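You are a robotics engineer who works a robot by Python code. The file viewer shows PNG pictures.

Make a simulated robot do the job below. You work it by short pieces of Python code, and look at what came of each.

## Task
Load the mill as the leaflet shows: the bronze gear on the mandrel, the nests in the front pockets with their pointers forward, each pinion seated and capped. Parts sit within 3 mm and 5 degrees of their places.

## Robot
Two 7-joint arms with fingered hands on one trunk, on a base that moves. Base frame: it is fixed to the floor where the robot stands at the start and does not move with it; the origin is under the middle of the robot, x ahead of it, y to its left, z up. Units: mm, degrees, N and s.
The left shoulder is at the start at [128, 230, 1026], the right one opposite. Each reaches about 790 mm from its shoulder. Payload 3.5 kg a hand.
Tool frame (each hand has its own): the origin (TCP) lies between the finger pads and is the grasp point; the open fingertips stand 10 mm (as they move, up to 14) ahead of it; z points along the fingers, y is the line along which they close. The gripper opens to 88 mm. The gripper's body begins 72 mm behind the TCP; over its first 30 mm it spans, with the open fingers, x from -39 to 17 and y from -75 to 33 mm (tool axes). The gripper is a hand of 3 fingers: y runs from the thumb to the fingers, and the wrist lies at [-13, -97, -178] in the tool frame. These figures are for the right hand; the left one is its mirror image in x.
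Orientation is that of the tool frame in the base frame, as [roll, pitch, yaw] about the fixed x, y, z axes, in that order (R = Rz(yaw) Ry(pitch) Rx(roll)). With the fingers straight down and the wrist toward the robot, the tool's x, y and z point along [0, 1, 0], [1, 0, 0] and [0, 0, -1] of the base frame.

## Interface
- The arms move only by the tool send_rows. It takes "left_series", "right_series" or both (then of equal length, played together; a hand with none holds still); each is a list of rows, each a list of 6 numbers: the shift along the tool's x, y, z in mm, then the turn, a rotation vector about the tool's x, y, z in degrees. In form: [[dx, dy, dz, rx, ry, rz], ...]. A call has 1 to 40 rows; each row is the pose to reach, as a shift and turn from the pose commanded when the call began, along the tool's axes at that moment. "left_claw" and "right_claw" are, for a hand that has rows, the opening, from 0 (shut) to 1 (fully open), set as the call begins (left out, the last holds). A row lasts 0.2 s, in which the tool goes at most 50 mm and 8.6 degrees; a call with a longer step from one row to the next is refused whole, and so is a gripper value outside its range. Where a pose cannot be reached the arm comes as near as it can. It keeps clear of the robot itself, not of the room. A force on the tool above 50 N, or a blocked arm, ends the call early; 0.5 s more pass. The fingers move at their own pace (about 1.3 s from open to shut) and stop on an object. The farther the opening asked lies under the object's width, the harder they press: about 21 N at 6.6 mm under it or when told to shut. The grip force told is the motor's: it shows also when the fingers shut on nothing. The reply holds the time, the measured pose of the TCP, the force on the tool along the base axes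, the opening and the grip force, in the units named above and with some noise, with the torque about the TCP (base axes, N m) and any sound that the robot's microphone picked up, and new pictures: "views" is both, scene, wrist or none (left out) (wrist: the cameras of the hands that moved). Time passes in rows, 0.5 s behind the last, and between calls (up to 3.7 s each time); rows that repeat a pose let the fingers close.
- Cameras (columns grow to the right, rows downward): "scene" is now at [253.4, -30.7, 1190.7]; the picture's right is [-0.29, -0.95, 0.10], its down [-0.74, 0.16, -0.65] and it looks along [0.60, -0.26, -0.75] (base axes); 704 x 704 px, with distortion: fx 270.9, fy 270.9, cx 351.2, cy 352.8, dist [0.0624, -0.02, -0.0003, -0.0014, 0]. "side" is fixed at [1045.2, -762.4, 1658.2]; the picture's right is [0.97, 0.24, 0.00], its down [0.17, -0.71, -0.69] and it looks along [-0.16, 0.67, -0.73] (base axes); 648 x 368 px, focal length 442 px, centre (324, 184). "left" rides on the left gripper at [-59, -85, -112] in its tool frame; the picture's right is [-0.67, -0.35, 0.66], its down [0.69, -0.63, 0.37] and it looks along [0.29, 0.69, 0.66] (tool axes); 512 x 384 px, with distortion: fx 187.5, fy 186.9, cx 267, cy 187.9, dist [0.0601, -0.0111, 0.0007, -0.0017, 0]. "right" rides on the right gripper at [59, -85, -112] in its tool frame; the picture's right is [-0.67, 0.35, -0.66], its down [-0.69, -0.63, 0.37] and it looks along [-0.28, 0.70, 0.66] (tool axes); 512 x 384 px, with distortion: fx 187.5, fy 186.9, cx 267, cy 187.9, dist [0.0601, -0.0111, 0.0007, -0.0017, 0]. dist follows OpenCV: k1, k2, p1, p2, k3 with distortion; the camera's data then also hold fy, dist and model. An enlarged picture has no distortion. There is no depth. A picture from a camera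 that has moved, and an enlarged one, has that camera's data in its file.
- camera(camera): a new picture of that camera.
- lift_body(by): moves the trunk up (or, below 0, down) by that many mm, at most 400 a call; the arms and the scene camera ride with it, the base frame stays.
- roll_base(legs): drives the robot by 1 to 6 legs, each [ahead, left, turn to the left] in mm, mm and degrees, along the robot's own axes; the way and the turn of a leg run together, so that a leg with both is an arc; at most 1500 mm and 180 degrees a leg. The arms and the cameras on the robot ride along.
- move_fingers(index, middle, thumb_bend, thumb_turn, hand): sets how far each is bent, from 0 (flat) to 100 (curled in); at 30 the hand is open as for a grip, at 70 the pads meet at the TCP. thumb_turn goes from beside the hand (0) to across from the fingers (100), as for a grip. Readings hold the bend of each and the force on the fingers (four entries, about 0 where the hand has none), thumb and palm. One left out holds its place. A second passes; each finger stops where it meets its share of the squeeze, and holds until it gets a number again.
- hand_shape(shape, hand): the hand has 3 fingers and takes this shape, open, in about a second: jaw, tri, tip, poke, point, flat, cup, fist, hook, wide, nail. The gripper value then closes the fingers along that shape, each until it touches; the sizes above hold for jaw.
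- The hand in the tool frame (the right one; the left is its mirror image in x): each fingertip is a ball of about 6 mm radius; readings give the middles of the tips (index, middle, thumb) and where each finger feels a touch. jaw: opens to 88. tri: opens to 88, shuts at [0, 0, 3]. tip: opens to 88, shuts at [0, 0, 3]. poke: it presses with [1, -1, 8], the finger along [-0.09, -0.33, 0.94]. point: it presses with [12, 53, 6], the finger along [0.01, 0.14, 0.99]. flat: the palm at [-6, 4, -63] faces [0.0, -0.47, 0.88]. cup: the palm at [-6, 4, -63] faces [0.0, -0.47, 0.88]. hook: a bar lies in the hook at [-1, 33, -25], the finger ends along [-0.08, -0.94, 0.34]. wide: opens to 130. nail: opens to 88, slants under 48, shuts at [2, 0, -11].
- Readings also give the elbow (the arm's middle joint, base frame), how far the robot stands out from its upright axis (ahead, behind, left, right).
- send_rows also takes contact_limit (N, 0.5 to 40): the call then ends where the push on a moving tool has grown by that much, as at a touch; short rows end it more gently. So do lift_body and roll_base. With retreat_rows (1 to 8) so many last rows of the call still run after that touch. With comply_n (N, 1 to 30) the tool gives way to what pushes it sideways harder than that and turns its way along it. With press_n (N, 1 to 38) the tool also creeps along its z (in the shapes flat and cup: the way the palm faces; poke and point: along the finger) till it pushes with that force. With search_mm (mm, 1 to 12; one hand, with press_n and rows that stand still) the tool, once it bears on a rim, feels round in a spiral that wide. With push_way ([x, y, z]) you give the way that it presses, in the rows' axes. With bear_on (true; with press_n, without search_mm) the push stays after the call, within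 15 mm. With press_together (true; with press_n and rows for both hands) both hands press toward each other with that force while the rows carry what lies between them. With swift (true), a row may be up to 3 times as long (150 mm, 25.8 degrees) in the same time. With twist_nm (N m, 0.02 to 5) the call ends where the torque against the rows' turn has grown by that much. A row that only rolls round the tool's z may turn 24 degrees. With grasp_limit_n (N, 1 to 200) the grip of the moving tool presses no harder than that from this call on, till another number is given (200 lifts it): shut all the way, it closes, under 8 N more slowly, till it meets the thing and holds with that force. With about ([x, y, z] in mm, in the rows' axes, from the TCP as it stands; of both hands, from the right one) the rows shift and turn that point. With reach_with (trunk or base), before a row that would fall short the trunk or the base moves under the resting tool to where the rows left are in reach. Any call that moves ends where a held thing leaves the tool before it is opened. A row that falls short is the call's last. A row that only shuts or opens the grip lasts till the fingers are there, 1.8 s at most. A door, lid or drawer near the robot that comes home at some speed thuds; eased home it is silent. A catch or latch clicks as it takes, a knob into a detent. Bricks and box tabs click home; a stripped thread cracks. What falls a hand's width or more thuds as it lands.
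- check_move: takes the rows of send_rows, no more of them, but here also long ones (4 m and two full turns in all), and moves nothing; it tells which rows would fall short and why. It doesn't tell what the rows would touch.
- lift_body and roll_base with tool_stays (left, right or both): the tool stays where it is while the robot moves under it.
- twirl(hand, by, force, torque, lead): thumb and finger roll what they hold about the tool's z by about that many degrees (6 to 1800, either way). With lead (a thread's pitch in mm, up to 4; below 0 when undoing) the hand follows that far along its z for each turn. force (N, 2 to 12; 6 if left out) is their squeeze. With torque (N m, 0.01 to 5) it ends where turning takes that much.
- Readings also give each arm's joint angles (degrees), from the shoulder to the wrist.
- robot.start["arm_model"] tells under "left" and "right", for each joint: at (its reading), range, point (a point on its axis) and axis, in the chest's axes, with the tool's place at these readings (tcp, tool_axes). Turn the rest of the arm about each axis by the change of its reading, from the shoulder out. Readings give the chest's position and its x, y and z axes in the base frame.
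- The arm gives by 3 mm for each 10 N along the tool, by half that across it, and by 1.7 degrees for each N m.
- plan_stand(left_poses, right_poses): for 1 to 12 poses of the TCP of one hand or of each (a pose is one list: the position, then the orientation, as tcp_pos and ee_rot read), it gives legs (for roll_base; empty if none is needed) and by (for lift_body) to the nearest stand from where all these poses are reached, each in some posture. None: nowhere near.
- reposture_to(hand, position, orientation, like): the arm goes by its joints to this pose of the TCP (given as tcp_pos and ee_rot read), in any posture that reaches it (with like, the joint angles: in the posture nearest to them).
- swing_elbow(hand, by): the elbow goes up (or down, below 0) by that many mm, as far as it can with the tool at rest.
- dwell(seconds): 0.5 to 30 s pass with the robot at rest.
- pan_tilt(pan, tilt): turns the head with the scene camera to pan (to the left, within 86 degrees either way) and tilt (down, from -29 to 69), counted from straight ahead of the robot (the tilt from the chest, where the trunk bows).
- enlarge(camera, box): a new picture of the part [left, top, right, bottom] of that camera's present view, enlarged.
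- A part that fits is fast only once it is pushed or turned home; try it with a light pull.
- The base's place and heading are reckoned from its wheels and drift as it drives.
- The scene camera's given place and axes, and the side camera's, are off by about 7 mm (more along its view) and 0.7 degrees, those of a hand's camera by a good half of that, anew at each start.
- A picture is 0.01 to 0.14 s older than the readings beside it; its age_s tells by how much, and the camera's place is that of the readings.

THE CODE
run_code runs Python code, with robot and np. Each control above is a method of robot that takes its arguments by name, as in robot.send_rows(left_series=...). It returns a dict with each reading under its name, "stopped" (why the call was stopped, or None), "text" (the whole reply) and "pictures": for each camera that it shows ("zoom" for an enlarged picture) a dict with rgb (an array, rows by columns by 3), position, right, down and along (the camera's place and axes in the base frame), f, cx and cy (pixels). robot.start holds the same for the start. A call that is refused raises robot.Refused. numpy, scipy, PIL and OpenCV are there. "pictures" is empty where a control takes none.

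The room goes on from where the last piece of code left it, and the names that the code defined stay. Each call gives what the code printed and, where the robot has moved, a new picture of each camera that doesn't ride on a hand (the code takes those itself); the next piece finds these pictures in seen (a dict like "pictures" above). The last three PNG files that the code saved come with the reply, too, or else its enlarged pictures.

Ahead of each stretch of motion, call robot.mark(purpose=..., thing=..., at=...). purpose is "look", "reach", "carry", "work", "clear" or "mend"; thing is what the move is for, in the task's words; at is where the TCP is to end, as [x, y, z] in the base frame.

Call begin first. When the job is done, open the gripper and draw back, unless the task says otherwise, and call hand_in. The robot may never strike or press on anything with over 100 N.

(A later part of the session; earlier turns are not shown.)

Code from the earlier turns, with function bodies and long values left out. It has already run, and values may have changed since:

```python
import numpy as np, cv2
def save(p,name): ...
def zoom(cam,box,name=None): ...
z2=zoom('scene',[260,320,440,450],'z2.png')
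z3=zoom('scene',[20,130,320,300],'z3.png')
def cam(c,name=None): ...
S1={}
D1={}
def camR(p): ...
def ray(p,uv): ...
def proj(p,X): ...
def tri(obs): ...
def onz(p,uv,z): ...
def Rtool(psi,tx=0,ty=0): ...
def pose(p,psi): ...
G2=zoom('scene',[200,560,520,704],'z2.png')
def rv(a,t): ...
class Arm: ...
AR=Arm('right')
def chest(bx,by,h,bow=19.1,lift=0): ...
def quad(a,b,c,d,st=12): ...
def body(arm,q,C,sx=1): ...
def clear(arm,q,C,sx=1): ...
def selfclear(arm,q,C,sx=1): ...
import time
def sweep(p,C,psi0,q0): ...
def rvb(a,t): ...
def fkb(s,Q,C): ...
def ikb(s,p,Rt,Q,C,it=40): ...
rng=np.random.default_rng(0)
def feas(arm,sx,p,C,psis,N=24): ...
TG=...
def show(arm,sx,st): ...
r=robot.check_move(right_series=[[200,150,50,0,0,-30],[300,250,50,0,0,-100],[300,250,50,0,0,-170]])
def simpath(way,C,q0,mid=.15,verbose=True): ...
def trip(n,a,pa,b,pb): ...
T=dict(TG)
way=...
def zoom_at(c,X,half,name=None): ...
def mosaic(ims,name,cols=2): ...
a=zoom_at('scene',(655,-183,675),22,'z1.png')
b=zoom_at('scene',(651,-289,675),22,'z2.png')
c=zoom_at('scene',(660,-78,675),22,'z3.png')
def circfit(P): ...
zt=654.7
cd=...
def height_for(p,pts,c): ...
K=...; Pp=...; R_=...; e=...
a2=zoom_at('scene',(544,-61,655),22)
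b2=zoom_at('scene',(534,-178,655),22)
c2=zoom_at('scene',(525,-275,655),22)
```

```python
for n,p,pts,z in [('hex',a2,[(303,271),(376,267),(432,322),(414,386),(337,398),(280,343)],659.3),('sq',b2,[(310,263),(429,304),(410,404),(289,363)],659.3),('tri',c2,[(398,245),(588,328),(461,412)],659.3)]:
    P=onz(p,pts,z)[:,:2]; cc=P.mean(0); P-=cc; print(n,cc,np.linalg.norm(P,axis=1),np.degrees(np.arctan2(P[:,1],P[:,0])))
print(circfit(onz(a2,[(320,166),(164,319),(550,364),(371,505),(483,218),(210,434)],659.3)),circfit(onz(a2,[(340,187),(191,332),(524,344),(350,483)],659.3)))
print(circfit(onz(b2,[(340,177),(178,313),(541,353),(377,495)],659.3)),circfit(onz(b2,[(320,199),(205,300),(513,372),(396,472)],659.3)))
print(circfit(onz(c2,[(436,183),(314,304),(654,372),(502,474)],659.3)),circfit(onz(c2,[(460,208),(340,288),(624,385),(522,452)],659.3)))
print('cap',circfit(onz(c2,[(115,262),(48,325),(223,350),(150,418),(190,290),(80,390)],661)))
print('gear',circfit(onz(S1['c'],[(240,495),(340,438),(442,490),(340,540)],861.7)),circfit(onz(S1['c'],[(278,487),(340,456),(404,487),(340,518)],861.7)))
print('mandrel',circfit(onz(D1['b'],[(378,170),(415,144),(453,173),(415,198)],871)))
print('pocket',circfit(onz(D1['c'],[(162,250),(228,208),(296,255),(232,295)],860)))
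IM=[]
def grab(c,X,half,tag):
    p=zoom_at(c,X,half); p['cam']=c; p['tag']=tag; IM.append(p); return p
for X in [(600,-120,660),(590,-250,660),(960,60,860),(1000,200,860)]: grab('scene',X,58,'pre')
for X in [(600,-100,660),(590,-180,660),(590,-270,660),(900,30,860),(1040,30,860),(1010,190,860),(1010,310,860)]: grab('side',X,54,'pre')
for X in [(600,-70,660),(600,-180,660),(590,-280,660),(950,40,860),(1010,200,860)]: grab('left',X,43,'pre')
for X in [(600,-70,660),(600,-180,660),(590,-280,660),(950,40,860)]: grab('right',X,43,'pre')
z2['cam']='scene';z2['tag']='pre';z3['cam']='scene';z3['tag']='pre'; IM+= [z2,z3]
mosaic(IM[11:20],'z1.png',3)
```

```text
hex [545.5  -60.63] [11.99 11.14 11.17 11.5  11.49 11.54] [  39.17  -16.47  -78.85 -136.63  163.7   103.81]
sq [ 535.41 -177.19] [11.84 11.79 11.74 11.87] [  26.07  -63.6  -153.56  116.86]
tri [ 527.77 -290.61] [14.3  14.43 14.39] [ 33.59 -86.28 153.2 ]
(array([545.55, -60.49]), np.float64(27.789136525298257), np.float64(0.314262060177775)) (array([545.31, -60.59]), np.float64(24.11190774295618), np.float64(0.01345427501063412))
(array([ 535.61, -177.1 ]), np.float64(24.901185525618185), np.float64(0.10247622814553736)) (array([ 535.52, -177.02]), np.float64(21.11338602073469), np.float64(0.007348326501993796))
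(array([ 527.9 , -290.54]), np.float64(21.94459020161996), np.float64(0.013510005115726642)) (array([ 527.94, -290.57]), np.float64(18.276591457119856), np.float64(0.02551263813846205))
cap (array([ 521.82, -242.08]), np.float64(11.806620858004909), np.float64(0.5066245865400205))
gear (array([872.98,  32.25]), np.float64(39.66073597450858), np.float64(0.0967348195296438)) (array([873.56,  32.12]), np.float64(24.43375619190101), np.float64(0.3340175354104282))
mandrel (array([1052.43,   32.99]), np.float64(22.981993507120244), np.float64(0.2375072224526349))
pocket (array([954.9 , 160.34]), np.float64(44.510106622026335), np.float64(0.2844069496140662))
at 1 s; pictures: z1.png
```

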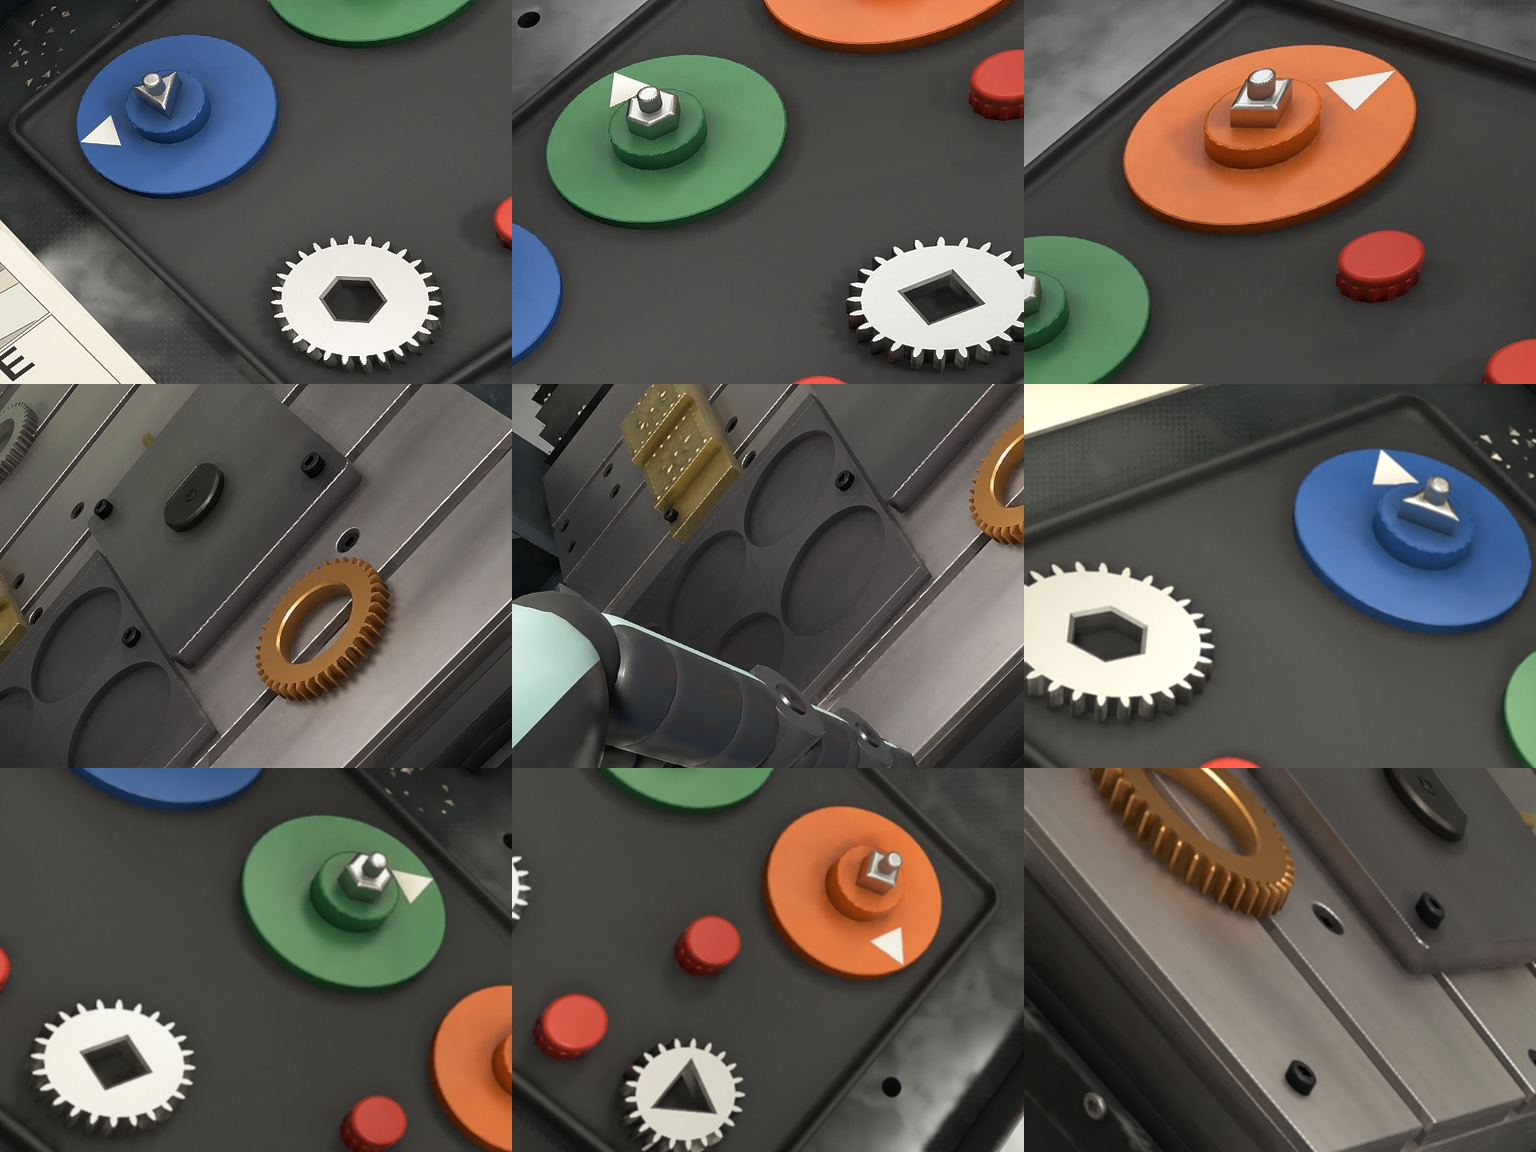

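```python
from scipy.optimize import least_squares
from scipy import ndimage as ndi
P={}
for c_ in ['scene','side','left','right']:
    for k in ['tx','ty','tz','rx','ry','rz']: P[c_+k]=0.
P.update(dx=0.,dy=0.,dh=0.)
P.update(Rd=42.,hd=7.,ptip=41.5,pbase=25.,pw=9.,hp=12.,Rc=12.,hc=15.,Rp=44.5,Rg=23.5,hg=11.,Rm=22.5)
for n,v in dict(blue=(660.5,-77,647.7,61.3),green=(655.7,-181.5,647.7,-22),orange=(651.2,-287,647.7,-110),hex=(545,-61,647.3,42),sq=(535,-177.5,647.3,26.5),tri=(527.5,-291.5,647.3,33.5),
   cap1=(528.3,-124,647.3,0),cap2=(521.3,-243,647.3,0),cap3=(580.6,-257.5,647.3,0),gear=(873.5,32.3,850.5,0),man=(1050,32.8,871.5,0),plate=(957.5,249.5,860.3,-2)).items():
    for k,vv in zip('xyzt',v): P[n+k]=float(vv)
P.update(hexR=11.5,sqR=11.8,triR=14.4,pitch=92.,pitchx=107.7)
NS=dict(hex=6,sq=4,tri=3)
def corr(p,P):
    c=p['cam']; R=p.get('R0')
    if R is None: R=p['R0']=camR(p)
    pos=p['position']+R@np.array([P[c+'tx'],P[c+'ty'],P[c+'tz']])
    w=np.radians([P[c+'rx'],P[c+'ry'],P[c+'rz']]); R=R@cv2.Rodrigues(w)[0]
    if p.get('tag')=='pre' or c=='side':   # world frame of the start -> frame reported after the drive
        D=rv((0,0,1),np.radians(P['dh'])); o=np.array([200.,150,0]); pos=D@(pos-o)+o+[P['dx'],P['dy'],0]; R=D@R
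    return pos,R
def cp(p,P_=None):
    pos,R=corr(p,P_ or P); q=dict(p); q.update(position=pos,right=R[:,0],down=R[:,1],along=R[:,2]); return q
def pj(p,pr,X):
    c=(X-pr[0])@pr[1]
    x=c[:,0]/c[:,2]; y=c[:,1]/c[:,2]
    if 'dist' in p:
        k1,k2,p1,p2,k3=p['dist']; r2=x*x+y*y; s=1+k1*r2+k2*r2*r2
        x,y=x*s+2*p1*x*y+p2*(r2+2*x*x), y*s+p1*(r2+2*y*y)+2*p2*x*y
    return np.c_[x*p['f']+p['cx'],y*p.get('fy',p['f'])+p['cy']]
def arc(r,z,ang):
    c,s=np.cos(ang),np.sin(ang); return np.c_[r*c,r*s,z+0*c],np.c_[-s,c,0*c]
def poly(V,z,m=7,e=.18):
    V=np.array(V); W=np.roll(V,-1,0); t=np.linspace(e,1-e,m)
    X=(V[:,None]*(1-t)[None,:,None]+W[:,None]*t[None,:,None]).reshape(-1,2); Tn=np.repeat((W-V)/np.linalg.norm(W-V,axis=1)[:,None],m,0)
    return np.c_[X,np.full(len(X),z)],np.c_[Tn,np.zeros(len(X))]
HALF=np.radians(np.linspace(-72,72,25))
def objpose(n,P):
    if n.startswith('pk'):
        i,j=int(n[2]),int(n[3]); R=rv((0,0,1),np.radians(P['platet']))
        return np.array([P['platex'],P['platey'],P['platez']])+R@[j*P['pitchx'],(i-1)*P['pitch'],0],R
    R=rv((0,0,1),np.radians(P[n+'t']))
    if n+'a' in P: R=cv2.Rodrigues(np.radians([P[n+'a'],P[n+'b'],0.]))[0]@R
    return np.array([P[n+'x'],P[n+'y'],P[n+'z']]),R
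def kind(n): return n.split('_')[0]
def prims(n,P,az):
    k=kind(n)
    if k in('blue','green','orange'):
        return [(*arc(P['Rd'],P['hd'],az+np.pi+HALF),'sat',1),(*arc(P['Rd'],0,az+HALF),'sat',1),(*poly([(P['ptip'],0),(P['pbase'],P['pw']),(P['pbase'],-P['pw'])],P['hd']),'min',1)]
    if k in NS:
        a=np.arange(NS[k])*2*np.pi/NS[k]; return [(*poly(P[k+'R']*np.c_[np.cos(a),np.sin(a)],P['hp']),'lum',-1)]
    if k.startswith('cap'): return [(*arc(P['Rc']-.6,P['hc']-.5,az+np.pi+HALF),'sat',1),(*arc(P['Rc'],0,az+HALF),'sat',1)]
    if k=='gear': return [(*arc(P['Rg']+P.get('cg',1.),P['hg'],az+HALF*.6),'sat',-1),(*arc(P['Rg'],0,az+np.pi+HALF*.6),'sat',-1)]
    if k=='man': return [(*arc(P['Rm'],0,az+np.pi+HALF),'lum',-1),(*arc(P['Rm'],-P.get('hm',7.),az+HALF),'lum',-1)]
    if k.startswith('pk'): return [(*arc(P['Rp'],0,az+np.pi+HALF),'lum',-1),(*arc(P['Rp'],0,az+HALF),'lum',1)][:1]
def chan(p,ch):
    if 'ch' not in p: p['ch']={}
    if ch not in p['ch']:
        im=p['rgb'].astype(np.float32)
        g={'sat':lambda:im.max(2)-im.min(2),'lum':lambda:im.mean(2),'min':lambda:im.min(2)}[ch]()
        p['ch'][ch]=ndi.gaussian_filter(g,0.9)
    return p['ch'][ch]
def samp(g,U): return ndi.map_coordinates(g,[U[...,1],U[...,0]],order=1,mode='nearest')
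def model_pts(n,P,az,pose=None):
    t,R=pose or objpose(n,P); pr=prims(n,P,az)
    X=np.vstack([q[0] for q in pr])@R.T+t; Tn=np.vstack([q[1] for q in pr])@R.T
    return X,Tn,sum([[(q[2],q[3])]*len(q[0]) for q in pr],[])
def match(p,n,P,coarse=0,fine=3,thr=2.0):
    pr=corr(p,P); t,R=objpose(n,P); v=R.T@(pr[0]-t); az=np.arctan2(v[1],v[0])
    X,Tn,ch=model_pts(n,P,az); H,W=p['rgb'].shape[:2]
    if ((X-pr[0])@pr[1][:,2]).min()<20: return None
    U=pj(p,pr,X); T2=pj(p,pr,X+Tn*.2)-U; T2/=np.linalg.norm(T2,axis=1)[:,None]; N=np.c_[T2[:,1],-T2[:,0]]  # inward normal
    ok=(U[:,0]>4)&(U[:,0]<W-5)&(U[:,1]>4)&(U[:,1]<H-5)
    if kind(n) in('blue','green','orange'):
        for r,zs in((18,np.arange(9,21,3)),(11,np.arange(22,34,3)),(5,np.arange(34,44,3))):
            for z in zs:
                Xl=(X-t)@R; s=(z-Xl[:,2])/(v[2]-Xl[:,2]); Q=Xl+(v-Xl)*s[:,None]; ok&=np.linalg.norm(Q[:,:2],axis=1)>r+.5
    if ok.mean()<.45: return None
    def grad(V,rows=slice(None)):
        out=np.zeros(V.shape[:2])
        for key in set(ch):
            m=np.array([c==key for c in ch]); g=chan(p,key[0]); out[m]=key[1]*(samp(g,V[m]+.5*N[m][:,None])-samp(g,V[m]-.5*N[m][:,None]))
        return out
    sh=np.zeros(2)
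    if coarse:
        gx=np.arange(-coarse,coarse+.1,1.); S=np.stack(np.meshgrid(gx,gx),-1).reshape(-1,2)
        G=grad(U[:,None]+S[None]); sc=np.tanh(G[ok]/8).sum(0); sh=S[sc.argmax()]
    s=np.arange(-fine,fine+.01,.25); G=grad(U[:,None]+sh+N[:,None]*s[None,:,None]); i=G.argmax(1); gm=G.max(1)
    ok&=(i>0)&(i<len(s)-1)&(gm>thr)
    Wt=np.maximum(G-.6*gm[:,None],0)*(np.abs(s[None]-s[i][:,None])<2.1); off=(Wt*s).sum(1)/np.maximum(Wt.sum(1),1e-9)
    if ok.sum()<8: return None
    return dict(p=p,n=n,az=az,ok=ok,E=(U+sh+N*off[:,None])[ok],N=N[ok],sh=sh,scale=np.linalg.norm(t-pr[0])/p['f'],frac=ok.mean())
def resid(M,P):
    out=[];cc={}
    for m in M:
        k=id(m['p'])
        if k not in cc: cc[k]=corr(m['p'],P)
        X,_,_=model_pts(m['n'],P,m['az']); out.append(((pj(m['p'],cc[k],X[m['ok']])-m['E'])*m['N']).sum(1))
    return out
def solve(M,P,free,prior={},sig=0.6,nfev=12,extra=None):
    x0=np.array([P[k] for k in free]); Q=dict(P)
    pk=[k for k in prior if k in free]
    def f(x):
        Q.update(zip(free,x)); r=np.concatenate(resid(M,Q))/sig
        r=np.sign(r)*np.sqrt(np.log1p(r*r))*.35
        return np.r_[r,[(Q[k]-prior[k][0])/prior[k][1] for k in pk],extra(Q) if extra else []]
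    s=least_squares(lambda d:f(x0+d),np.zeros(len(x0)),diff_step=None,x_scale='jac',max_nfev=nfev,jac=lambda d:njac(f,x0+d))
    P.update(zip(free,map(float,x0+s.x)))
    return dict(zip(free,np.sqrt(np.diag(np.linalg.pinv(s.jac.T@s.jac)))))
def njac(f,x):
    f0=f(x); return np.array([(f(x+1e-3*e)-f0)/1e-3 for e in np.eye(len(x))]).T
def overlay(p,names,P,M=None,up=1):
    im=cv2.resize(p['rgb'],None,fx=up,fy=up,interpolation=cv2.INTER_CUBIC).copy(); pr=corr(p,P)
    for n in names:
        t,R=objpose(n,P); v=R.T@(pr[0]-t); X,_,_=model_pts(n,P,np.arctan2(v[1],v[0]))
        if ((X-pr[0])@pr[1][:,2]).min()<20: continue
        for u in pj(p,pr,X):
            if abs(u).max()<3000: cv2.circle(im,tuple(int(round(((w+.5)*up-.5)*16)) for w in u),16,(255,0,255),-1,cv2.LINE_AA,4)
    return im
CAMPRI={}
for c_,st,sr in [('scene',4,.45),('side',4,.45),('left',2.4,.27),('right',2.4,.27)]:
    for k in 'xyz': CAMPRI[c_+'t'+k]=(0,st*(1.7 if k=='z' else 1)); CAMPRI[c_+'r'+k]=(0,sr)
TRAY=['blue','green','orange','hex','sq','tri','cap1','cap2','cap3']; PK=['pk%d%d'%(i,j) for i in range(3) for j in range(2)]
def matchall(ims,names,**kw):
    M=[]
    for p in ims:
        for n in names:
            if n in p.get('skip',[]): continue
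            m=match(p,n,P,**kw)
            if m and m['frac']>.4: M.append(m)
    return M
M=matchall(IM,TRAY+PK+['gear','man'],coarse=14,fine=3)
for m in M: print([i for i,p in enumerate(IM) if p is m['p']],m['p']['cam'],m['n'],m['sh'],round(m['frac'],2),end=' | ')
```

```text
[0] scene blue [ 0. -1.] 0.96 | [0] scene green [ 0. -1.] 0.75 | [0] scene hex [-1. -1.] 0.86 | [0] scene sq [-2. -2.] 1.0 | [0] scene cap1 [-3. -6.] 0.68 | [1] scene green [ 0. -1.] 0.75 | [1] scene orange [-1. -1.] 0.99 | [1] scene sq [-2. -2.] 1.0 | [1] scene tri [-3. -1.] 1.0 | [1] scene cap1 [-7. -6.] 0.56 | [1] scene cap2 [-2. -4.] 0.82 | [1] scene cap3 [-2. -5.] 0.8 | [2] scene pk00 [2. 2.] 1.0 | [2] scene pk01 [1. 3.] 1.0 | [2] scene gear [-1. -1.] 1.0 | [2] scene man [2. 2.] 0.94 | [3] scene pk00 [2. 2.] 1.0 | [3] scene pk01 [1. 3.] 1.0 | [3] scene pk10 [9. 4.] 0.6 | [3] scene pk11 [5. 4.] 0.48 | [4] side blue [-5.  2.] 0.94 | [4] side hex [-7.  5.] 0.64 | [4] side sq [-8.  2.] 0.75 | [4] side cap1 [-5.  1.] 1.0 | [5] side blue [-4.  4.] 0.55 | [5] side green [-5.  4.] 0.94 | [5] side sq [-8.  2.] 0.75 | [5] side cap1 [-5.  1.] 1.0 | [5] side cap2 [-8.  3.] 1.0 | [5] side cap3 [-7.  4.] 0.72 | [6] side green [-6.  5.] 0.65 | [6] side orange [-8.  6.] 0.85 | [6] side tri [-10.   6.] 1.0 | [6] side cap2 [-8.  3.] 1.0 | [6] side cap3 [-6.  3.] 0.98 | [7] side gear [ 2. -3.] 1.0 | [8] side man [5. 0.] 0.88 | [9] side pk00 [ 2. -4.] 1.0 | [9] side pk01 [ 2. -6.] 1.0 | [9] side pk10 [ 1. -4.] 1.0 | [9] side pk11 [ 1. -5.] 1.0 | [10] side pk00 [ 2. -4.] 1.0 | [10] side pk01 [ 2. -6.] 0.64 | [10] side pk10 [ 1. -4.] 1.0 | [10] side pk11 [ 1. -5.] 1.0 | [10] side pk20 [ 0. -3.] 1.0 | [10] side pk21 [ 0. -5.] 1.0 | [11] left blue [-1.  6.] 0.94 | [11] left hex [0. 9.] 1.0 | [12] left green [1. 6.]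 0.85 | [12] left sq [3. 8.] 1.0 | [12] left cap3 [5. 5.] 0.56 | [13] left orange [3. 6.] 0.99 | [13] left cap3 [-1.  6.] 0.74 | [14] left pk00 [-3.  2.] 0.88 | [14] left pk01 [-3.  3.] 1.0 | [14] left gear [-5.  2.] 1.0 | [14] left man [-2.  2.] 0.9 | [15] left pk00 [-3.  2.] 1.0 | [15] left pk01 [-3.  3.] 1.0 | [15] left pk10 [-2.  1.] 0.44 | [15] left pk11 [-2.  2.] 0.6 | [15] left pk21 [ 6. 13.] 0.52 | [16] right blue [4. 3.] 0.9 | [16] right hex [0. 4.] 1.0 | [17] right green [5. 4.] 0.96 | [17] right sq [3. 6.] 1.0 | [17] right cap3 [7. 4.] 0.6 | [18] right orange [5. 5.] 0.96 | [18] right tri [3. 6.] 1.0 | [18] right cap2 [5. 4.] 0.76 | [18] right cap3 [6. 2.] 0.88 | [19] right gear [ 9. -3.] 1.0 | [19] right man [ 8. -2.] 0.58 | [20] scene blue [7. 0.] 0.94 | [20] scene green [6. 0.] 0.73 | [20] scene orange [5. 1.] 0.96 | [20] scene hex [7. 1.] 0.86 | [20] scene sq [5. 0.] 0.86 | [20] scene tri [4. 1.] 1.0 | [20] scene cap1 [ 5. -3.] 1.0 | [20] scene cap2 [ 5. -2.] 1.0 | [20] scene cap3 [ 5. -2.] 1.0 | [21] scene pk00 [6. 2.] 1.0 | [21] scene pk01 [5. 3.] 1.0 | [21] scene pk10 [9. 3.] 0.72 | [21] scene pk11 [-14. -14.] 0.72 | [21] scene pk20 [12.  3.] 1.0 | [21] scene pk21 [10.  4.] 0.96 | [21] scene gear [5. 0.] 1.0 | [21] scene man [5. 3.] 1.0 |
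at 1 s; pictures: none, as the robot has not moved
```

```python
IM[3]['skip']=['pk10','pk11','pk20','pk21']; IM[15]['skip']=['pk10','pk20','pk21','pk11']; IM[21]['skip']=['pk11']; IM[2]['skip']=['pk10','pk11','pk20','pk21']
P['hm']=7.;P['cg']=1.
OBJF=[n+k for n in TRAY for k in ('xyz' if n.startswith('cap') else 'xyzt')]+[n+k for n in('gear','man') for k in 'xyz']+['platex','platey','platez','platet']
DIMF=['Rd','hd','ptip','pbase','pw','Rc','hc','Rp','Rg','hg','Rm','hm','hexR','sqR','triR','pitch','pitchx']
def lvl(Q): return [(Q[n+'z']-Q['bluez'])/(.2 if n in('green','orange') else 1.) for n in TRAY[1:]]
M=matchall(IM,TRAY+PK+['gear','man'],coarse=14,fine=3)
t0=time.time()
for it in range(3):
    sd=solve(M,P,OBJF+DIMF+list(CAMPRI),CAMPRI,sig=[3,.8,.5][it],extra=lvl,nfev=8)
    r=np.concatenate(resid(M,P)); print(len(r),np.median(np.abs(r)),time.time()-t0)
    M=matchall(IM,TRAY+PK+['gear','man'],fine=3)
def rep(keys): print(' '.join('%s=%.2f(%.2f)'%(k,P[k],sd.get(k,0)) for k in keys))
rep(OBJF);rep(DIMF);rep(CAMPRI)
```

```text
3327 0.21555095648067005 9.774202585220337
3421 0.16651859890462584 18.491119861602783
3411 0.1491958973055236 28.48266100883484
bluex=659.71(1.89) bluey=-77.51(1.13) bluez=645.86(3.03) bluet=63.00(0.26) greenx=654.25(1.89) greeny=-183.01(1.27) greenz=645.83(3.03) greent=-21.86(0.22) orangex=649.47(1.91) orangey=-289.53(1.52) orangez=645.83(3.03) oranget=-111.67(0.27) hexx=542.17(1.47) hexy=-60.55(0.95) hexz=646.90(3.00) hext=42.88(1.05) sqx=531.97(1.46) sqy=-178.37(1.12) sqz=646.94(2.99) sqt=26.59(0.76) trix=523.97(1.47) triy=-292.91(1.42) triz=646.76(3.00) trit=33.47(0.82) cap1x=526.61(1.43) cap1y=-124.01(1.01) cap1z=646.27(3.05) cap2x=518.66(1.43) cap2y=-244.49(1.27) cap2z=646.30(3.03) cap3x=578.88(1.64) cap3y=-259.07(1.36) cap3z=646.40(3.03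) gearx=876.41(2.67) geary=32.84(1.37) gearz=851.98(2.41) manx=1054.68(3.35) many=32.21(1.62) manz=871.37(2.38) platex=960.19(3.01) platey=250.72(1.89) platez=861.98(2.40) platet=-1.88(0.10)
Rd=42.25(0.18) hd=8.38(0.21) ptip=41.99(0.33) pbase=24.91(0.13) pw=9.12(0.16) Rc=10.96(0.10) hc=16.60(0.35) Rp=44.73(0.24) Rg=24.12(0.28) hg=11.02(0.37) Rm=23.34(0.27) hm=5.48(0.43) hexR=11.42(0.07) sqR=11.85(0.08) triR=14.25(0.18) pitch=91.86(0.39) pitchx=107.78(0.46)
scenetx=0.73(0.48) scenerx=0.04(0.04) scenety=1.45(1.42) scenery=-0.18(0.08) scenetz=-8.96(1.01) scenerz=0.13(0.05) sidetx=1.26(2.87) siderx=0.09(0.05) sidety=1.96(2.14) sidery=0.02(0.07) sidetz=-2.33(3.79) siderz=0.20(0.08) lefttx=0.59(1.26) leftrx=0.16(0.08) leftty=0.10(1.15) leftry=-0.07(0.07) lefttz=-3.33(1.10) leftrz=-0.08(0.05) righttx=-0.53(1.37) rightrx=-0.16(0.09) rightty=-0.19(1.24) rightry=-0.07(0.08) righttz=-2.39(1.43) rightrz=0.07(0.05)
at 1 s; pictures: none, as the robot has not moved
```

```python
def trip(n,a,pa,b,pb,back=None):
    v1=(min(a[0]+40,680),min(a[1],-150),800); v2=(720,-110,940); v3=(850,b[1]*.45,955)
    f=lambda t:pa+(pb-pa)*t
    g=(lambda t:pa+(back-pa)*t) if back is not None else f
    return [('',v3,g(.7)),('',v2,g(.45)),('',v1,g(.2)),('',(a[0],a[1],a[2]+50),pa),(n,a,pa),('',(a[0],a[1],a[2]+40),pa),('',v1,f(.2)),('v2',v2,f(.45)),('',v3,f(.7)),('',(b[0],b[1],b[2]+55),pb),(n+'>',b,pb),('',(b[0],b[1],b[2]+55),pb)]
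def job(gp=120,bp=8,op=85):
    way=[('',(876,33,930),30),('gear',(876,33,860),30),('',(876,33,900),30),('man',(1054,33,875),10),('',(1020,33,930),10)]
    way+=trip('green',T['green'],gp,T['pG'],gp-160,10)+trip('blue',T['blue'],bp,T['pB'],bp+115,gp-160)+trip('orange',T['orange'],op,T['pO'],op-70,bp+115)+trip('hex',T['hex'],65,T['pG'],40,op-70)+trip('tri',T['tri'],50,T['pB'],30,40)
    return way
for st in [(195,150,60),(190,150,50),(205,130,68)]:
    for mid in (.05,.3):
        res=simpath(job(),chest(*st),AR.at,mid=mid,verbose=(st==(195,150,60) and mid==.3)); print(st,mid,res[:,0].max().round(1),res[:,1].min().round(),res[:,2].min().round(),[i for i in range(len(res)) if res[i,0]>1 or res[i,1]<8])
```

```text
(195, 150, 60) 0.05 92.2 -30.0 -43.0 [0, 3, 4, 5, 6, 7, 8, 20, 23, 26, 28, 29, 30, 31, 32]
    gear err 0 clr 27 self 234 [ -26.   47.   79.  112.  105. -106.   35.] [ 580. -130.  883.]
     man err 0 clr -2 self 255 [ -8.  74.  62.  66.  86. -93.  34.] [699. -50. 947.]
   green err 0 clr 64 self 164 [ -48.   30.   58.   80.  148. -128.  -87.] [ 450. -175.  916.]
      v2 err 0 clr 40 self 149 [ -54.   28.  102.  109.  150. -115.    4.] [ 423. -185.  962.]
  green> err 0 clr 47 self 289 [ -33.   95.   52.   96.  104. -121.  141.] [ 712.  -28. 1050.]
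    blue err 0 clr 14 self -17 [-20. -17.  87. 131.  83. -92.   3.] [309.  -3. 763.]
      v2 err 0 clr 21 self 92 [ -55.   31.  100.  104.  158. -121.   -4.] [ 436. -187.  970.]
   blue> err 0 clr 25 self 277 [  43.   84.    6.   46.  157. -138.  -34.] [759.  80. 988.]
  orange err 0 clr 121 self 173 [ -40.   32.   77.   44.  144. -135.  -78.] [ 479. -166.  894.]
      v2 err 0 clr 77 self 153 [ -54.   29.  101.  107.  154. -118.   -0.] [ 429. -186.  965.]
 orange> err 0 clr 47 self 262 [-20. 118.  26.  88.  99. -64.  82.] [ 726.   63. 1117.]
     hex err 0 clr 22 self -29 [ -45.  -19.   68.  124.  122. -103.  -51.] [248. -49. 850.]
      v2 err 0 clr 75 self 69 [ -54.   29.  101.  107.  154. -118.   -0.] [ 430. -186.  965.]
    hex> err 0 clr 5 self 284 [-15.  70.  60.  95. 103. -95.  32.] [680. -71. 936.]
     tri err 0 clr 27 self 60 [ -42.    3.   92.   68.  135. -122.  -62.] [ 336. -123.  856.]
      v2 err 0 clr 92 self 88 [ -53.   27.  104.  112.  145. -114.   11.] [ 420. -183.  952.]
    tri> err 0 clr 24 self 294 [-11.  84.  44.  96.  95. -85.  55.] [714. -34. 989.]
(195, 150, 60) 0.3 99.1 -2.0 -29.0 [3, 4, 6, 7, 8, 20, 23, 26, 28, 29, 30, 31, 32, 51]
(190, 150, 50) 0.05 95.7 -45.0 -23.0 [3, 4, 7, 20, 21, 22, 23, 29, 30, 31, 32]
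(190, 150, 50) 0.3 88.7 1.0 -9.0 [7, 20, 23, 29, 30, 31, 32]
(205, 130, 68) 0.05 97.3 -39.0 -36.0 [0, 1, 3, 4, 5, 6, 7, 8, 11, 12, 20, 23, 26, 28, 29, 30, 31, 32, 44, 45, 46, 47, 51]
(205, 130, 68) 0.3 81.3 -17.0 -44.0 [3, 4, 5, 6, 7, 8, 11, 12, 20, 23, 26, 28, 29, 30, 31, 32, 41, 44, 45, 46, 47, 50, 51, 52, 53, 63, 64]
at 1 s; pictures: none, as the robot has not moved
```

```python
def margin(p,psis,C,N=16):
    Q=np.array([-30,50,70,100,120,-110,0.])+rng.normal(0,1,(len(psis)*N,7))*[25,30,35,10,20,10,50]
    Q=np.clip(Q,AR.rng[:,0]+5,AR.rng[:,1]-5)
    Rt=np.repeat(np.array([Rtool(s) for s in psis]),N,0); Q,e=ikb(AR,np.array(p,float),Rt,Q,C,it=30)
    out=[]
    for i in range(len(psis)):
        best=None
        for q,ee in zip(Q[i*N:(i+1)*N],e[i*N:(i+1)*N]):
            if ee<1 and q[5]<0 and q[4]>0 and q[2]>-40 and clear(AR,q,C)>10 and selfclear(AR,q,C)>10:
                mg=np.minimum(q-AR.rng[:,0],AR.rng[:,1]-q); 
                if best is None or mg.min()>best[0]: best=(mg.min(),mg.argmin()+1)
        out.append(best)
    return out
psis=list(range(-60,136,15))
def mm(st):
    C=chest(*st); print(st)
    for n,p in TG[:5]+[('v0',(640,-150,740)),('v1',(680,-160,820)),('v2',(720,-110,930)),('v2b',(790,-130,930)),('v3',(850,50,950))]+TG[5:]:
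        print('%7s'%n,''.join('     .' if b is None else ' %3d/%d'%b for b in margin(p,psis,C)))
print('       ',''.join('%6d'%s for s in psis))
for st in [(195,150,60),(188,150,50),(180,170,40,28),(175,220,25,35)]: mm(st)
```

```text
-60   -45   -30   -15     0    15    30    45    60    75    90   105   120   135
(195, 150, 60)
   blue      .     .     .     .  11/4  15/4  18/2  20/2  22/2  27/2  29/5  25/5     .     .
  green   16/4  15/2  14/1  14/2  18/2  21/2  23/2  27/2  30/2  28/5  22/5  18/5  16/5  16/5
 orange   22/2  21/2  22/2  26/2  25/2  32/2  35/2  36/1  31/1  25/6  20/5  16/5  13/6  17/5
    hex      .     .     .     .     .     .     .   4/1   7/1  11/2  15/1  18/1  21/1  18/1
    tri    6/2   6/3  13/3  13/2  17/2  20/3  22/2  26/2  26/5  21/5  17/5  16/5  16/1  15/1
     v0      .     .   6/4  10/4  15/4  18/2  22/2  24/2  26/5  18/1  13/5   8/1   6/5   5/1
     v1    5/4   6/4   8/4  12/4  17/4  23/4  29/4  25/5  16/5   8/5     .     .     .     .
     v2    7/1   6/1   8/4  12/4  16/4  21/4  22/5  16/1   7/5     .     .     .     .     .
    v2b    6/1  19/1  20/6  25/1  27/1  29/1  30/5  22/5  11/5     .     .     .     .     .
     v3      .  10/6  16/6  17/1  21/1  25/4  29/4  35/5  26/5  16/5   5/5     .     .     .
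     pG   10/7  25/7  41/6  41/4  40/4  42/4  44/1  46/1  45/5  33/5  19/5  11/5     .     .
     pB   17/2  25/2  35/2  47/4  45/4  45/4  48/4  52/4  50/5  36/5  28/5  19/5  13/5     .
     pO    4/2  10/2  17/6  47/7  48/6  51/4  44/2  56/2  51/5  43/5  26/5  29/5  25/6     .
    man   45/1  52/6  54/1  51/1  50/1  48/1  52/1  45/4  25/4     .     .     .     .     .
(188, 150, 50)
   blue      .     .     .     .   6/4  10/4  14/4  19/4  24/4  28/4  32/4  29/5     .     .
  green   11/4  12/4  14/4  17/4  22/4  25/2  28/2  32/2  36/2  31/5  25/5  20/5  17/5  17/5
 orange   27/2  26/2  25/2  28/2  30/2  34/2  37/2  40/6  34/6  27/5  20/5  15/5  13/5  14/5
    hex      .     .     .     .     .     .   5/4   9/4  12/4  14/4  16/4  18/1  18/4  18/4
    tri   14/2  14/3  15/2  15/2  19/3  22/3  22/2  27/2  27/5  22/5  18/5  17/1  17/1  18/1
     v0      .     .     .   4/1   8/4  13/4  18/4  24/4  29/4  23/1  17/5  12/5   9/5   8/1
     v1      .     .     .   6/4  10/4  16/4  22/4  28/5  20/5  12/5   5/5     .     .     .
     v2    5/1   5/4   5/4   8/4  11/4  16/4  21/4  21/5  12/5     .     .     .     .     .
    v2b   13/1  20/6  20/4  22/4  26/4  31/4  34/5  25/1  15/5   4/5     .     .     .     .
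     v3      .  12/7  23/6  23/4  24/4  26/4  30/4  35/4  30/5  20/5   9/5     .     .     .
     pG   17/2  25/2  42/7  45/4  46/2  47/4  50/4  54/4  50/5  38/5  25/5  17/5   8/5     .
     pB    4/1   9/1  14/2  18/2  49/4  49/4  52/4  48/2  53/5  35/5  29/5  21/5  21/6     .
     pO      .     .  20/6   4/1   7/1  59/4  59/4  63/4  59/5  49/5  44/5  39/4     .     .
    man   44/7  53/2  55/2  63/6  67/4  63/4  56/4  45/4  26/4     .     .     .     .     .
(180, 170, 40, 28)
   blue      .     .     .     .   4/4   8/4  12/4  17/4  22/4  27/4  30/4  27/5     .     .
  green   10/4  10/4  12/4  15/4  19/4  25/4  31/4  36/4  36/5  29/5  22/5  17/5  14/5  14/5
 orange   26/4  28/4  31/4  34/1  36/2  40/2  43/2  39/5  31/5  23/5  16/5  11/5   9/5  10/5
    hex      .     .     .     .     .     .     .   6/4  10/4  12/4  14/4  16/4  16/4  16/4
    tri   19/4  17/2  21/2  23/2  24/2  28/6  29/1  31/5  24/5  18/5  15/5  13/5  15/5  18/5
     v0      .     .     .     .   6/4  12/4  17/4  23/4  28/4  21/5  14/5   9/5   6/5   5/5
     v1      .     .     .   6/4  10/4  16/4  22/4  28/4  18/5   9/5     .     .     .     .
     v2    8/4   7/1   7/4   9/4  13/4  18/4  23/4  19/5   9/5     .     .     .     .     .
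    v2b   17/1  22/4  22/4  24/4  27/4  32/4  33/5  23/5  12/5     .     .     .     .     .
     v3      .  12/7  27/4  25/4  26/4  28/4  32/4  37/5  27/5  17/5   6/5     .     .     .
     pG   14/2  19/1  39/7  29/2  44/4  46/4  49/4  53/4  40/5  32/5  15/5  12/5   4/5     .
     pB      .   4/2   9/2  13/2  16/2  48/4  51/4  22/2  46/5  37/5     .  20/5  18/5   5/6
     pO      .     .     .     .     .   6/2  59/4   9/2   8/2   5/2  33/5  31/5     .     .
    man   38/6  51/6  25/2  59/2  62/2  62/2  48/5  46/4  28/4     .     .     .     .     .
(175, 220, 25, 35)
   blue      .     .     .     .   4/4   8/4  13/4  17/4  23/4  27/4  30/5  23/5     .     .
  green   10/4  10/4  12/4  16/4  19/4  25/4  31/4  36/4  35/5  26/5  19/5  14/5  11/5  10/5
 orange   26/4  28/4  31/4  35/4  41/4  48/4  48/5  38/5  29/6  20/5  13/5   7/5   5/5   5/5
    hex      .     .     .     .     .     .     .   4/4   8/4  11/4  14/4  15/4  17/4  17/4
    tri   18/4  21/4  25/4  31/4  35/2  38/2  38/5  30/5  22/5  16/5  12/5  10/5  11/5  14/5
     v0      .     .     .     .   7/4  13/4  18/4  24/4  27/5  18/5  11/5   6/5     .     .
     v1    5/4   4/4   5/4   8/4  13/4  18/4  24/4  26/5  16/5   7/5     .     .     .     .
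     v2   14/4  12/4  12/4  14/4  17/4  22/4  27/4  18/5   7/5     .     .     .     .     .
    v2b   22/6  27/4  27/4  28/4  32/4  37/4  32/5  22/5  11/5     .     .     .     .     .
     v3    6/7  21/7  33/4  32/4  32/4  34/4  38/4  34/5  22/5  14/5     .     .     .     .
     pG      .   5/2  10/2  15/2  18/2  48/4  51/4  21/2  19/2   9/5   4/5     .   4/5     .
     pB      .     .     .     .   4/2   7/2   9/2   9/2   7/2     .     .     .  19/6     .
     pO      .     .     .     .     .     .     .     .     .     .     .  24/4     .     .
    man      .   4/2  10/2  14/2  16/2  60/4  52/4  39/4     .     .     .     .     .     .
at 1 s; pictures: none, as the robot has not moved
```

```python
crit=[((660,-78,662),5),((660,-78,720),10),((960,250,876),120),((960,250,915),118),((654,-183,662),115),((957,159,876),-45),((957,159,915),-40),((542,-61,655),75),((649,-290,662),65),((963,342,876),-5),((1054,32,875),15)]
for st in [(195,150,60),(195,165,54),(205,165,54),(200,190,52),(200,140,52),(195,190,46),(205,200,58)]:
    C=chest(*st); print(st,''.join('     .' if b is None else ' %3d/%d'%b for b in [margin(p,[s],C,N=60)[0] for p,s in crit]))
```

```text
(195, 150, 60)   12/4   8/4  14/5  10/5  17/5  26/7  31/7  11/2  30/1  53/4  52/1
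(195, 165, 54)   11/4   6/4  17/5  12/5  17/5  28/7  33/7  15/2  31/5  54/4  62/4
(205, 165, 54)   10/1   5/4  14/5  10/5  17/5  26/7  31/7  13/2  31/6  52/4  61/1
(200, 190, 52)   13/4   9/4  13/5   9/5  16/5  29/7  34/7  17/1  31/5  51/6  61/4
(200, 140, 52)    6/4     .  20/5  16/5  19/5  27/2  32/2  13/4  31/6  41/6  66/4
(195, 190, 46)   11/4   6/4  19/5  13/6  17/5  24/2  31/7  18/4  32/6  50/6  59/4
(205, 200, 58)   15/2  15/4   8/5     .  15/5  28/7  32/6  13/1  22/4  47/4  48/1
at 1 s; pictures: none, as the robot has not moved
```

```python
robot.mark(purpose="reach", thing="bronze gear", at=[709,309,1014])
r=robot.roll_base(legs=[[259,84,50]])
print(r['stopped'],r['robot x, y, heading'])
r=robot.pan_tilt(pan=-76,tilt=31)
print(r['text'])
```

```text
stopped in leg 1: the robot was blocked (no touch is felt); the commanded pose is now the measured one [165.0, 147.9, 43.0]
time_s: 11.2
left_tcp_pos: [449.6, 515.3, 1110.8]
left_ee_rot: [-179.9, -0.2, 133.0]
left_wrist_force: [0.8, 0.5, 0.2]
left_ft_torque: [0.02, 0.01, -0.01]
left_grip_width: 87.8
left_gripper_force: 0.0
left_shape: jaw
left_bend: [30.0, 30.0, 30.0, 97.0]
left_finger forces: [0.0, 0.1, 0.0, 0.0, 0.0, 0.0]
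left_fingertips: [[-5.5, 48.7, 2.1], [8.3, 50.4, 3.5], [0.0, -49.7, 0.3]]
left_joint angles: [143.2, 63.9, -70.1, 111.7, 139.7, -121.6, 122.1]
left_elbow: [156.0, 631.1, 1208.3]
right_tcp_pos: [696.0, 210.0, 1012.8]
right_ee_rot: [-179.8, -0.2, 133.0]
right_wrist_force: [-0.1, 0.0, -0.2]
right_ft_torque: [-0.01, 0.02, -0.02]
right_grip_width: 87.6
right_gripper_force: 0.0
right_shape: jaw
right_bend: [30.0, 30.0, 30.0, 97.0]
right_finger forces: [0.0, 0.0, 0.1, 0.1, 0.0, 0.0]
right_fingertips: [[4.7, 48.7, 2.2], [-9.0, 50.6, 3.3], [-0.7, -50.8, 1.0]]
right_joint angles: [27.1, 101.8, 32.9, 129.0, 130.7, -108.7, 85.6]
right_elbow: [649.5, -124.6, 1075.5]
trunk travel left (down, up): [-100.0, 354.0]
robot x, y, heading: [165.1, 147.9, 43.0]
stands out: [524.0, 251.0, 427.0, 597.0]
chest position: [220.5, 192.8, 1008.9]
chest axes: [[0.6908, 0.6448, -0.3271], [-0.6821, 0.7313, 0.0009], [0.2398, 0.2225, 0.945]]
head pan, tilt: [-76.0, 30.9]
stops so far: 1
at 11 s; pictures: scene, side
```

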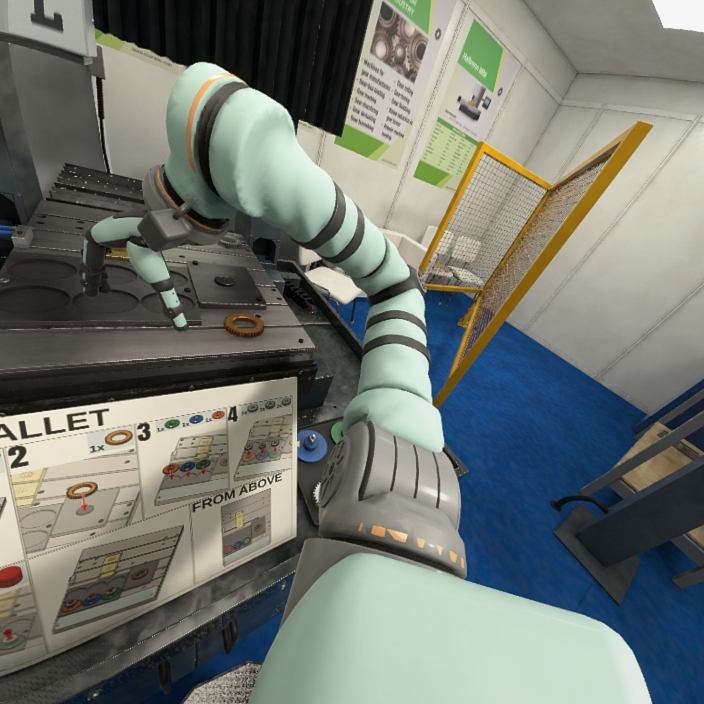

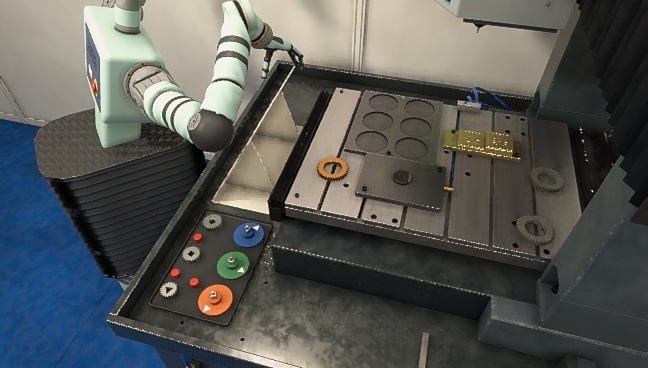

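```python
H1=zoom('scene',[60,540,330,704],'z1.png')
H2=zoom('side',[30,110,250,340],'z2.png')
H3=cam('left','z3.png')
print(onz(H1,[(430,455),(520,440)],767))
```

```text
[[411.92 165.01 767.  ]
 [398.36 132.54 767.  ]]
at 11 s; pictures: z1.png, z2.png, z3.png
```

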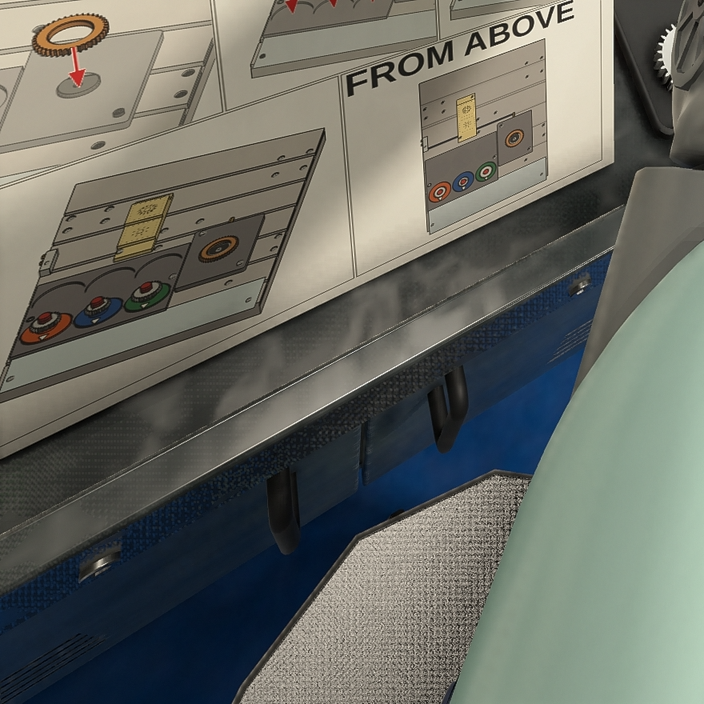

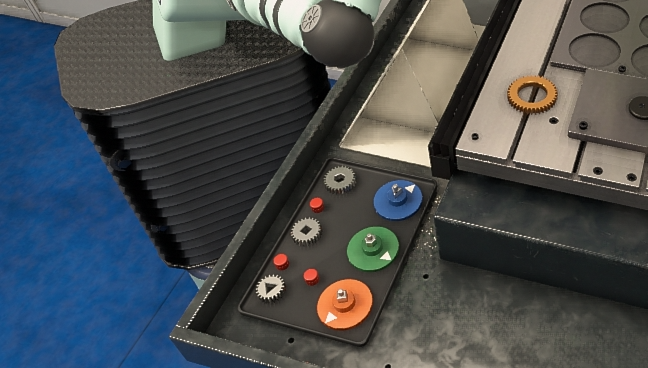

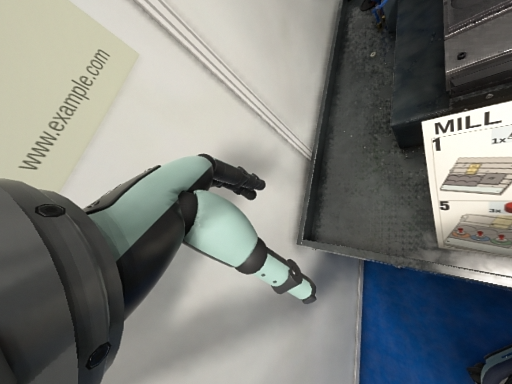

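```python
IM2=[]
def grab2(c,X,half,tag='post',L=None):
    p=zoom_at(c,X,half); p['cam']=c; p['tag']=tag; (IM2 if L is None else L).append(p); return p
for X in [(950,60,860),(1000,200,860),(1000,320,860)]: grab2('scene',X,58)
for X in [(876,33,860),(1054,33,860),(1010,170,860),(1010,320,860),(650,-100,660)]: grab2('right',X,43)
mosaic([overlay(p,TRAY+PK+['gear','man'],P) for p in IM2[:3]],'z1.png',3)
mosaic([overlay(p,TRAY+PK+['gear','man'],P) for p in IM2[3:]],'z2.png',3)
pr=cam('right','z3.png')
H1['cam']='scene';H1['tag']='post';G2['cam']='scene';G2['tag']='pre'
print('col',onz(cp(H1),[(495,470),(357,535),(235,700)],767))
print('rim',onz(cp(H1),[(100,548),(330,405),(600,240)],690))
print('handle R low',tri([(cp(H1),(443,450)),(cp(G2),(268,135))]),'handle L low',tri([(cp(H1),(288,552)),(cp(G2),(188,124))]))
print('screw',tri([(cp(H1),(580,287)),(cp(G2),(303,55))]),tri([(cp(H1),(100,565)),(cp(G2),(66,30))]))
print('door bottom',tri([(cp(H1),(360,485)),(cp(G2),(261,153))]))
```

```text
col [[389.66 149.57 767.  ]
 [398.48 198.72 767.  ]
 [380.   237.75 767.  ]]
rim [[451.81 284.05 690.  ]
 [454.09 200.95 690.  ]
 [456.66  59.88 690.  ]]
handle R low (array([443.95, 129.46, 378.1 ]), array([2., 2.])) handle L low (array([445.49, 229.1 , 387.75]), array([3.33, 3.33]))
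screw (array([448.38,  67.35, 646.94]), array([0.96, 0.96])) (array([454.57, 289.11, 648.43]), array([1.71, 1.71]))
door bottom (array([483.59, 177.79, 100.68]), array([0.94, 0.94]))
at 11 s; pictures: z2.png, z3.png
```

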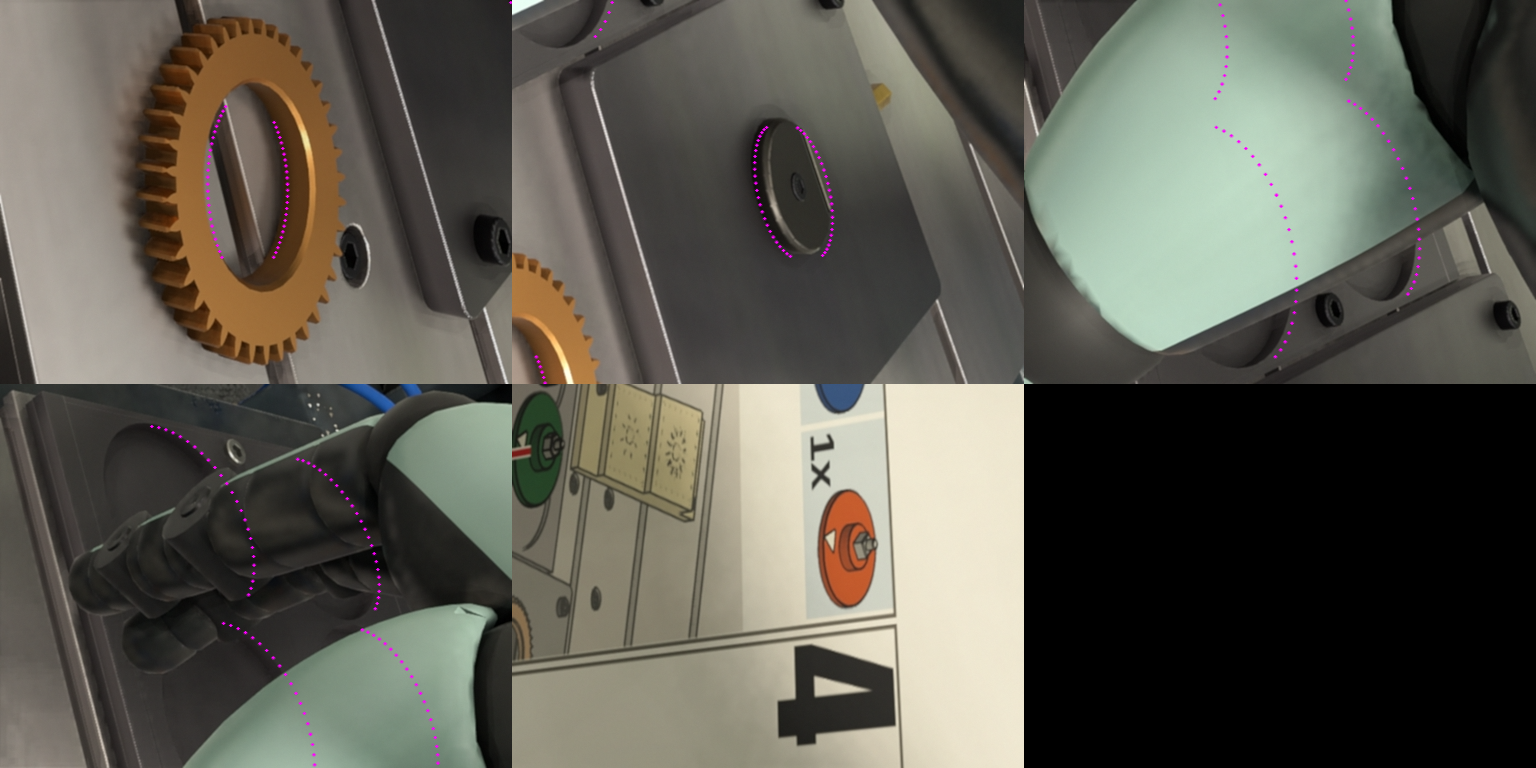

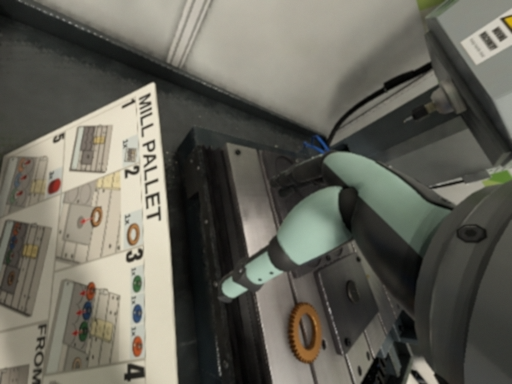

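```python
print(r['chest position'],chest(165.1,147.9,43)[1])
names=['blue5','blue+','pB120','pB+','green115','pG-45','pG+','hex75','or65','pO-5','man15','pO30','pO+']
crit+= [((963,342,885),30),((963,342,935),30)]
print(names)
for st in [(168,144,43,19.1),(168,144,43,27),(168,144,43,35),(170,200,43,19.1),(170,200,43,27),(172,240,43,19.1),(172,240,43,27)]:
    C=chest(*st); print(st,''.join('     .' if b is None else ' %3d/%d'%b for b in [margin(p,[s],C,N=60)[0] for p,s in crit]))
```

```text
[220.5, 192.8, 1008.9] [ 217.92  197.15 1009.05]
['blue5', 'blue+', 'pB120', 'pB+', 'green115', 'pG-45', 'pG+', 'hex75', 'or65', 'pO-5', 'man15', 'pO30', 'pO+']
(168, 144, 43, 19.1)    7/4     .     .     .  20/5  23/7  11/2  12/4  35/5  51/6  52/4  67/4  64/4
(168, 144, 43, 27)    5/4     .  22/4  18/4  17/5  18/2  20/2  11/4  30/5     .  58/4  65/4  63/6
(168, 144, 43, 35)    4/4     .   5/5  10/5  13/5  26/2  27/2  10/4  25/5   7/2  57/2  15/2  13/2
(170, 200, 43, 19.1)   14/4   9/4     .     .  17/5  29/7  34/6  20/4  34/5  54/6  47/4  66/4  69/4
(170, 200, 43, 27)   12/4   9/4  15/5  11/5  13/5  27/2  33/6  20/4  30/6  50/6  53/4  59/4  62/4
(172, 240, 43, 19.1)   20/4  15/4     .     .  15/5  36/7  39/6  27/4  29/4  57/6  42/4  62/4  64/4
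(172, 240, 43, 27)   19/4  15/1   9/5   4/5  11/5  35/7  37/2  28/4  21/4  52/6  47/4  55/4  58/4
at 11 s; pictures: none, as the robot has not moved
```

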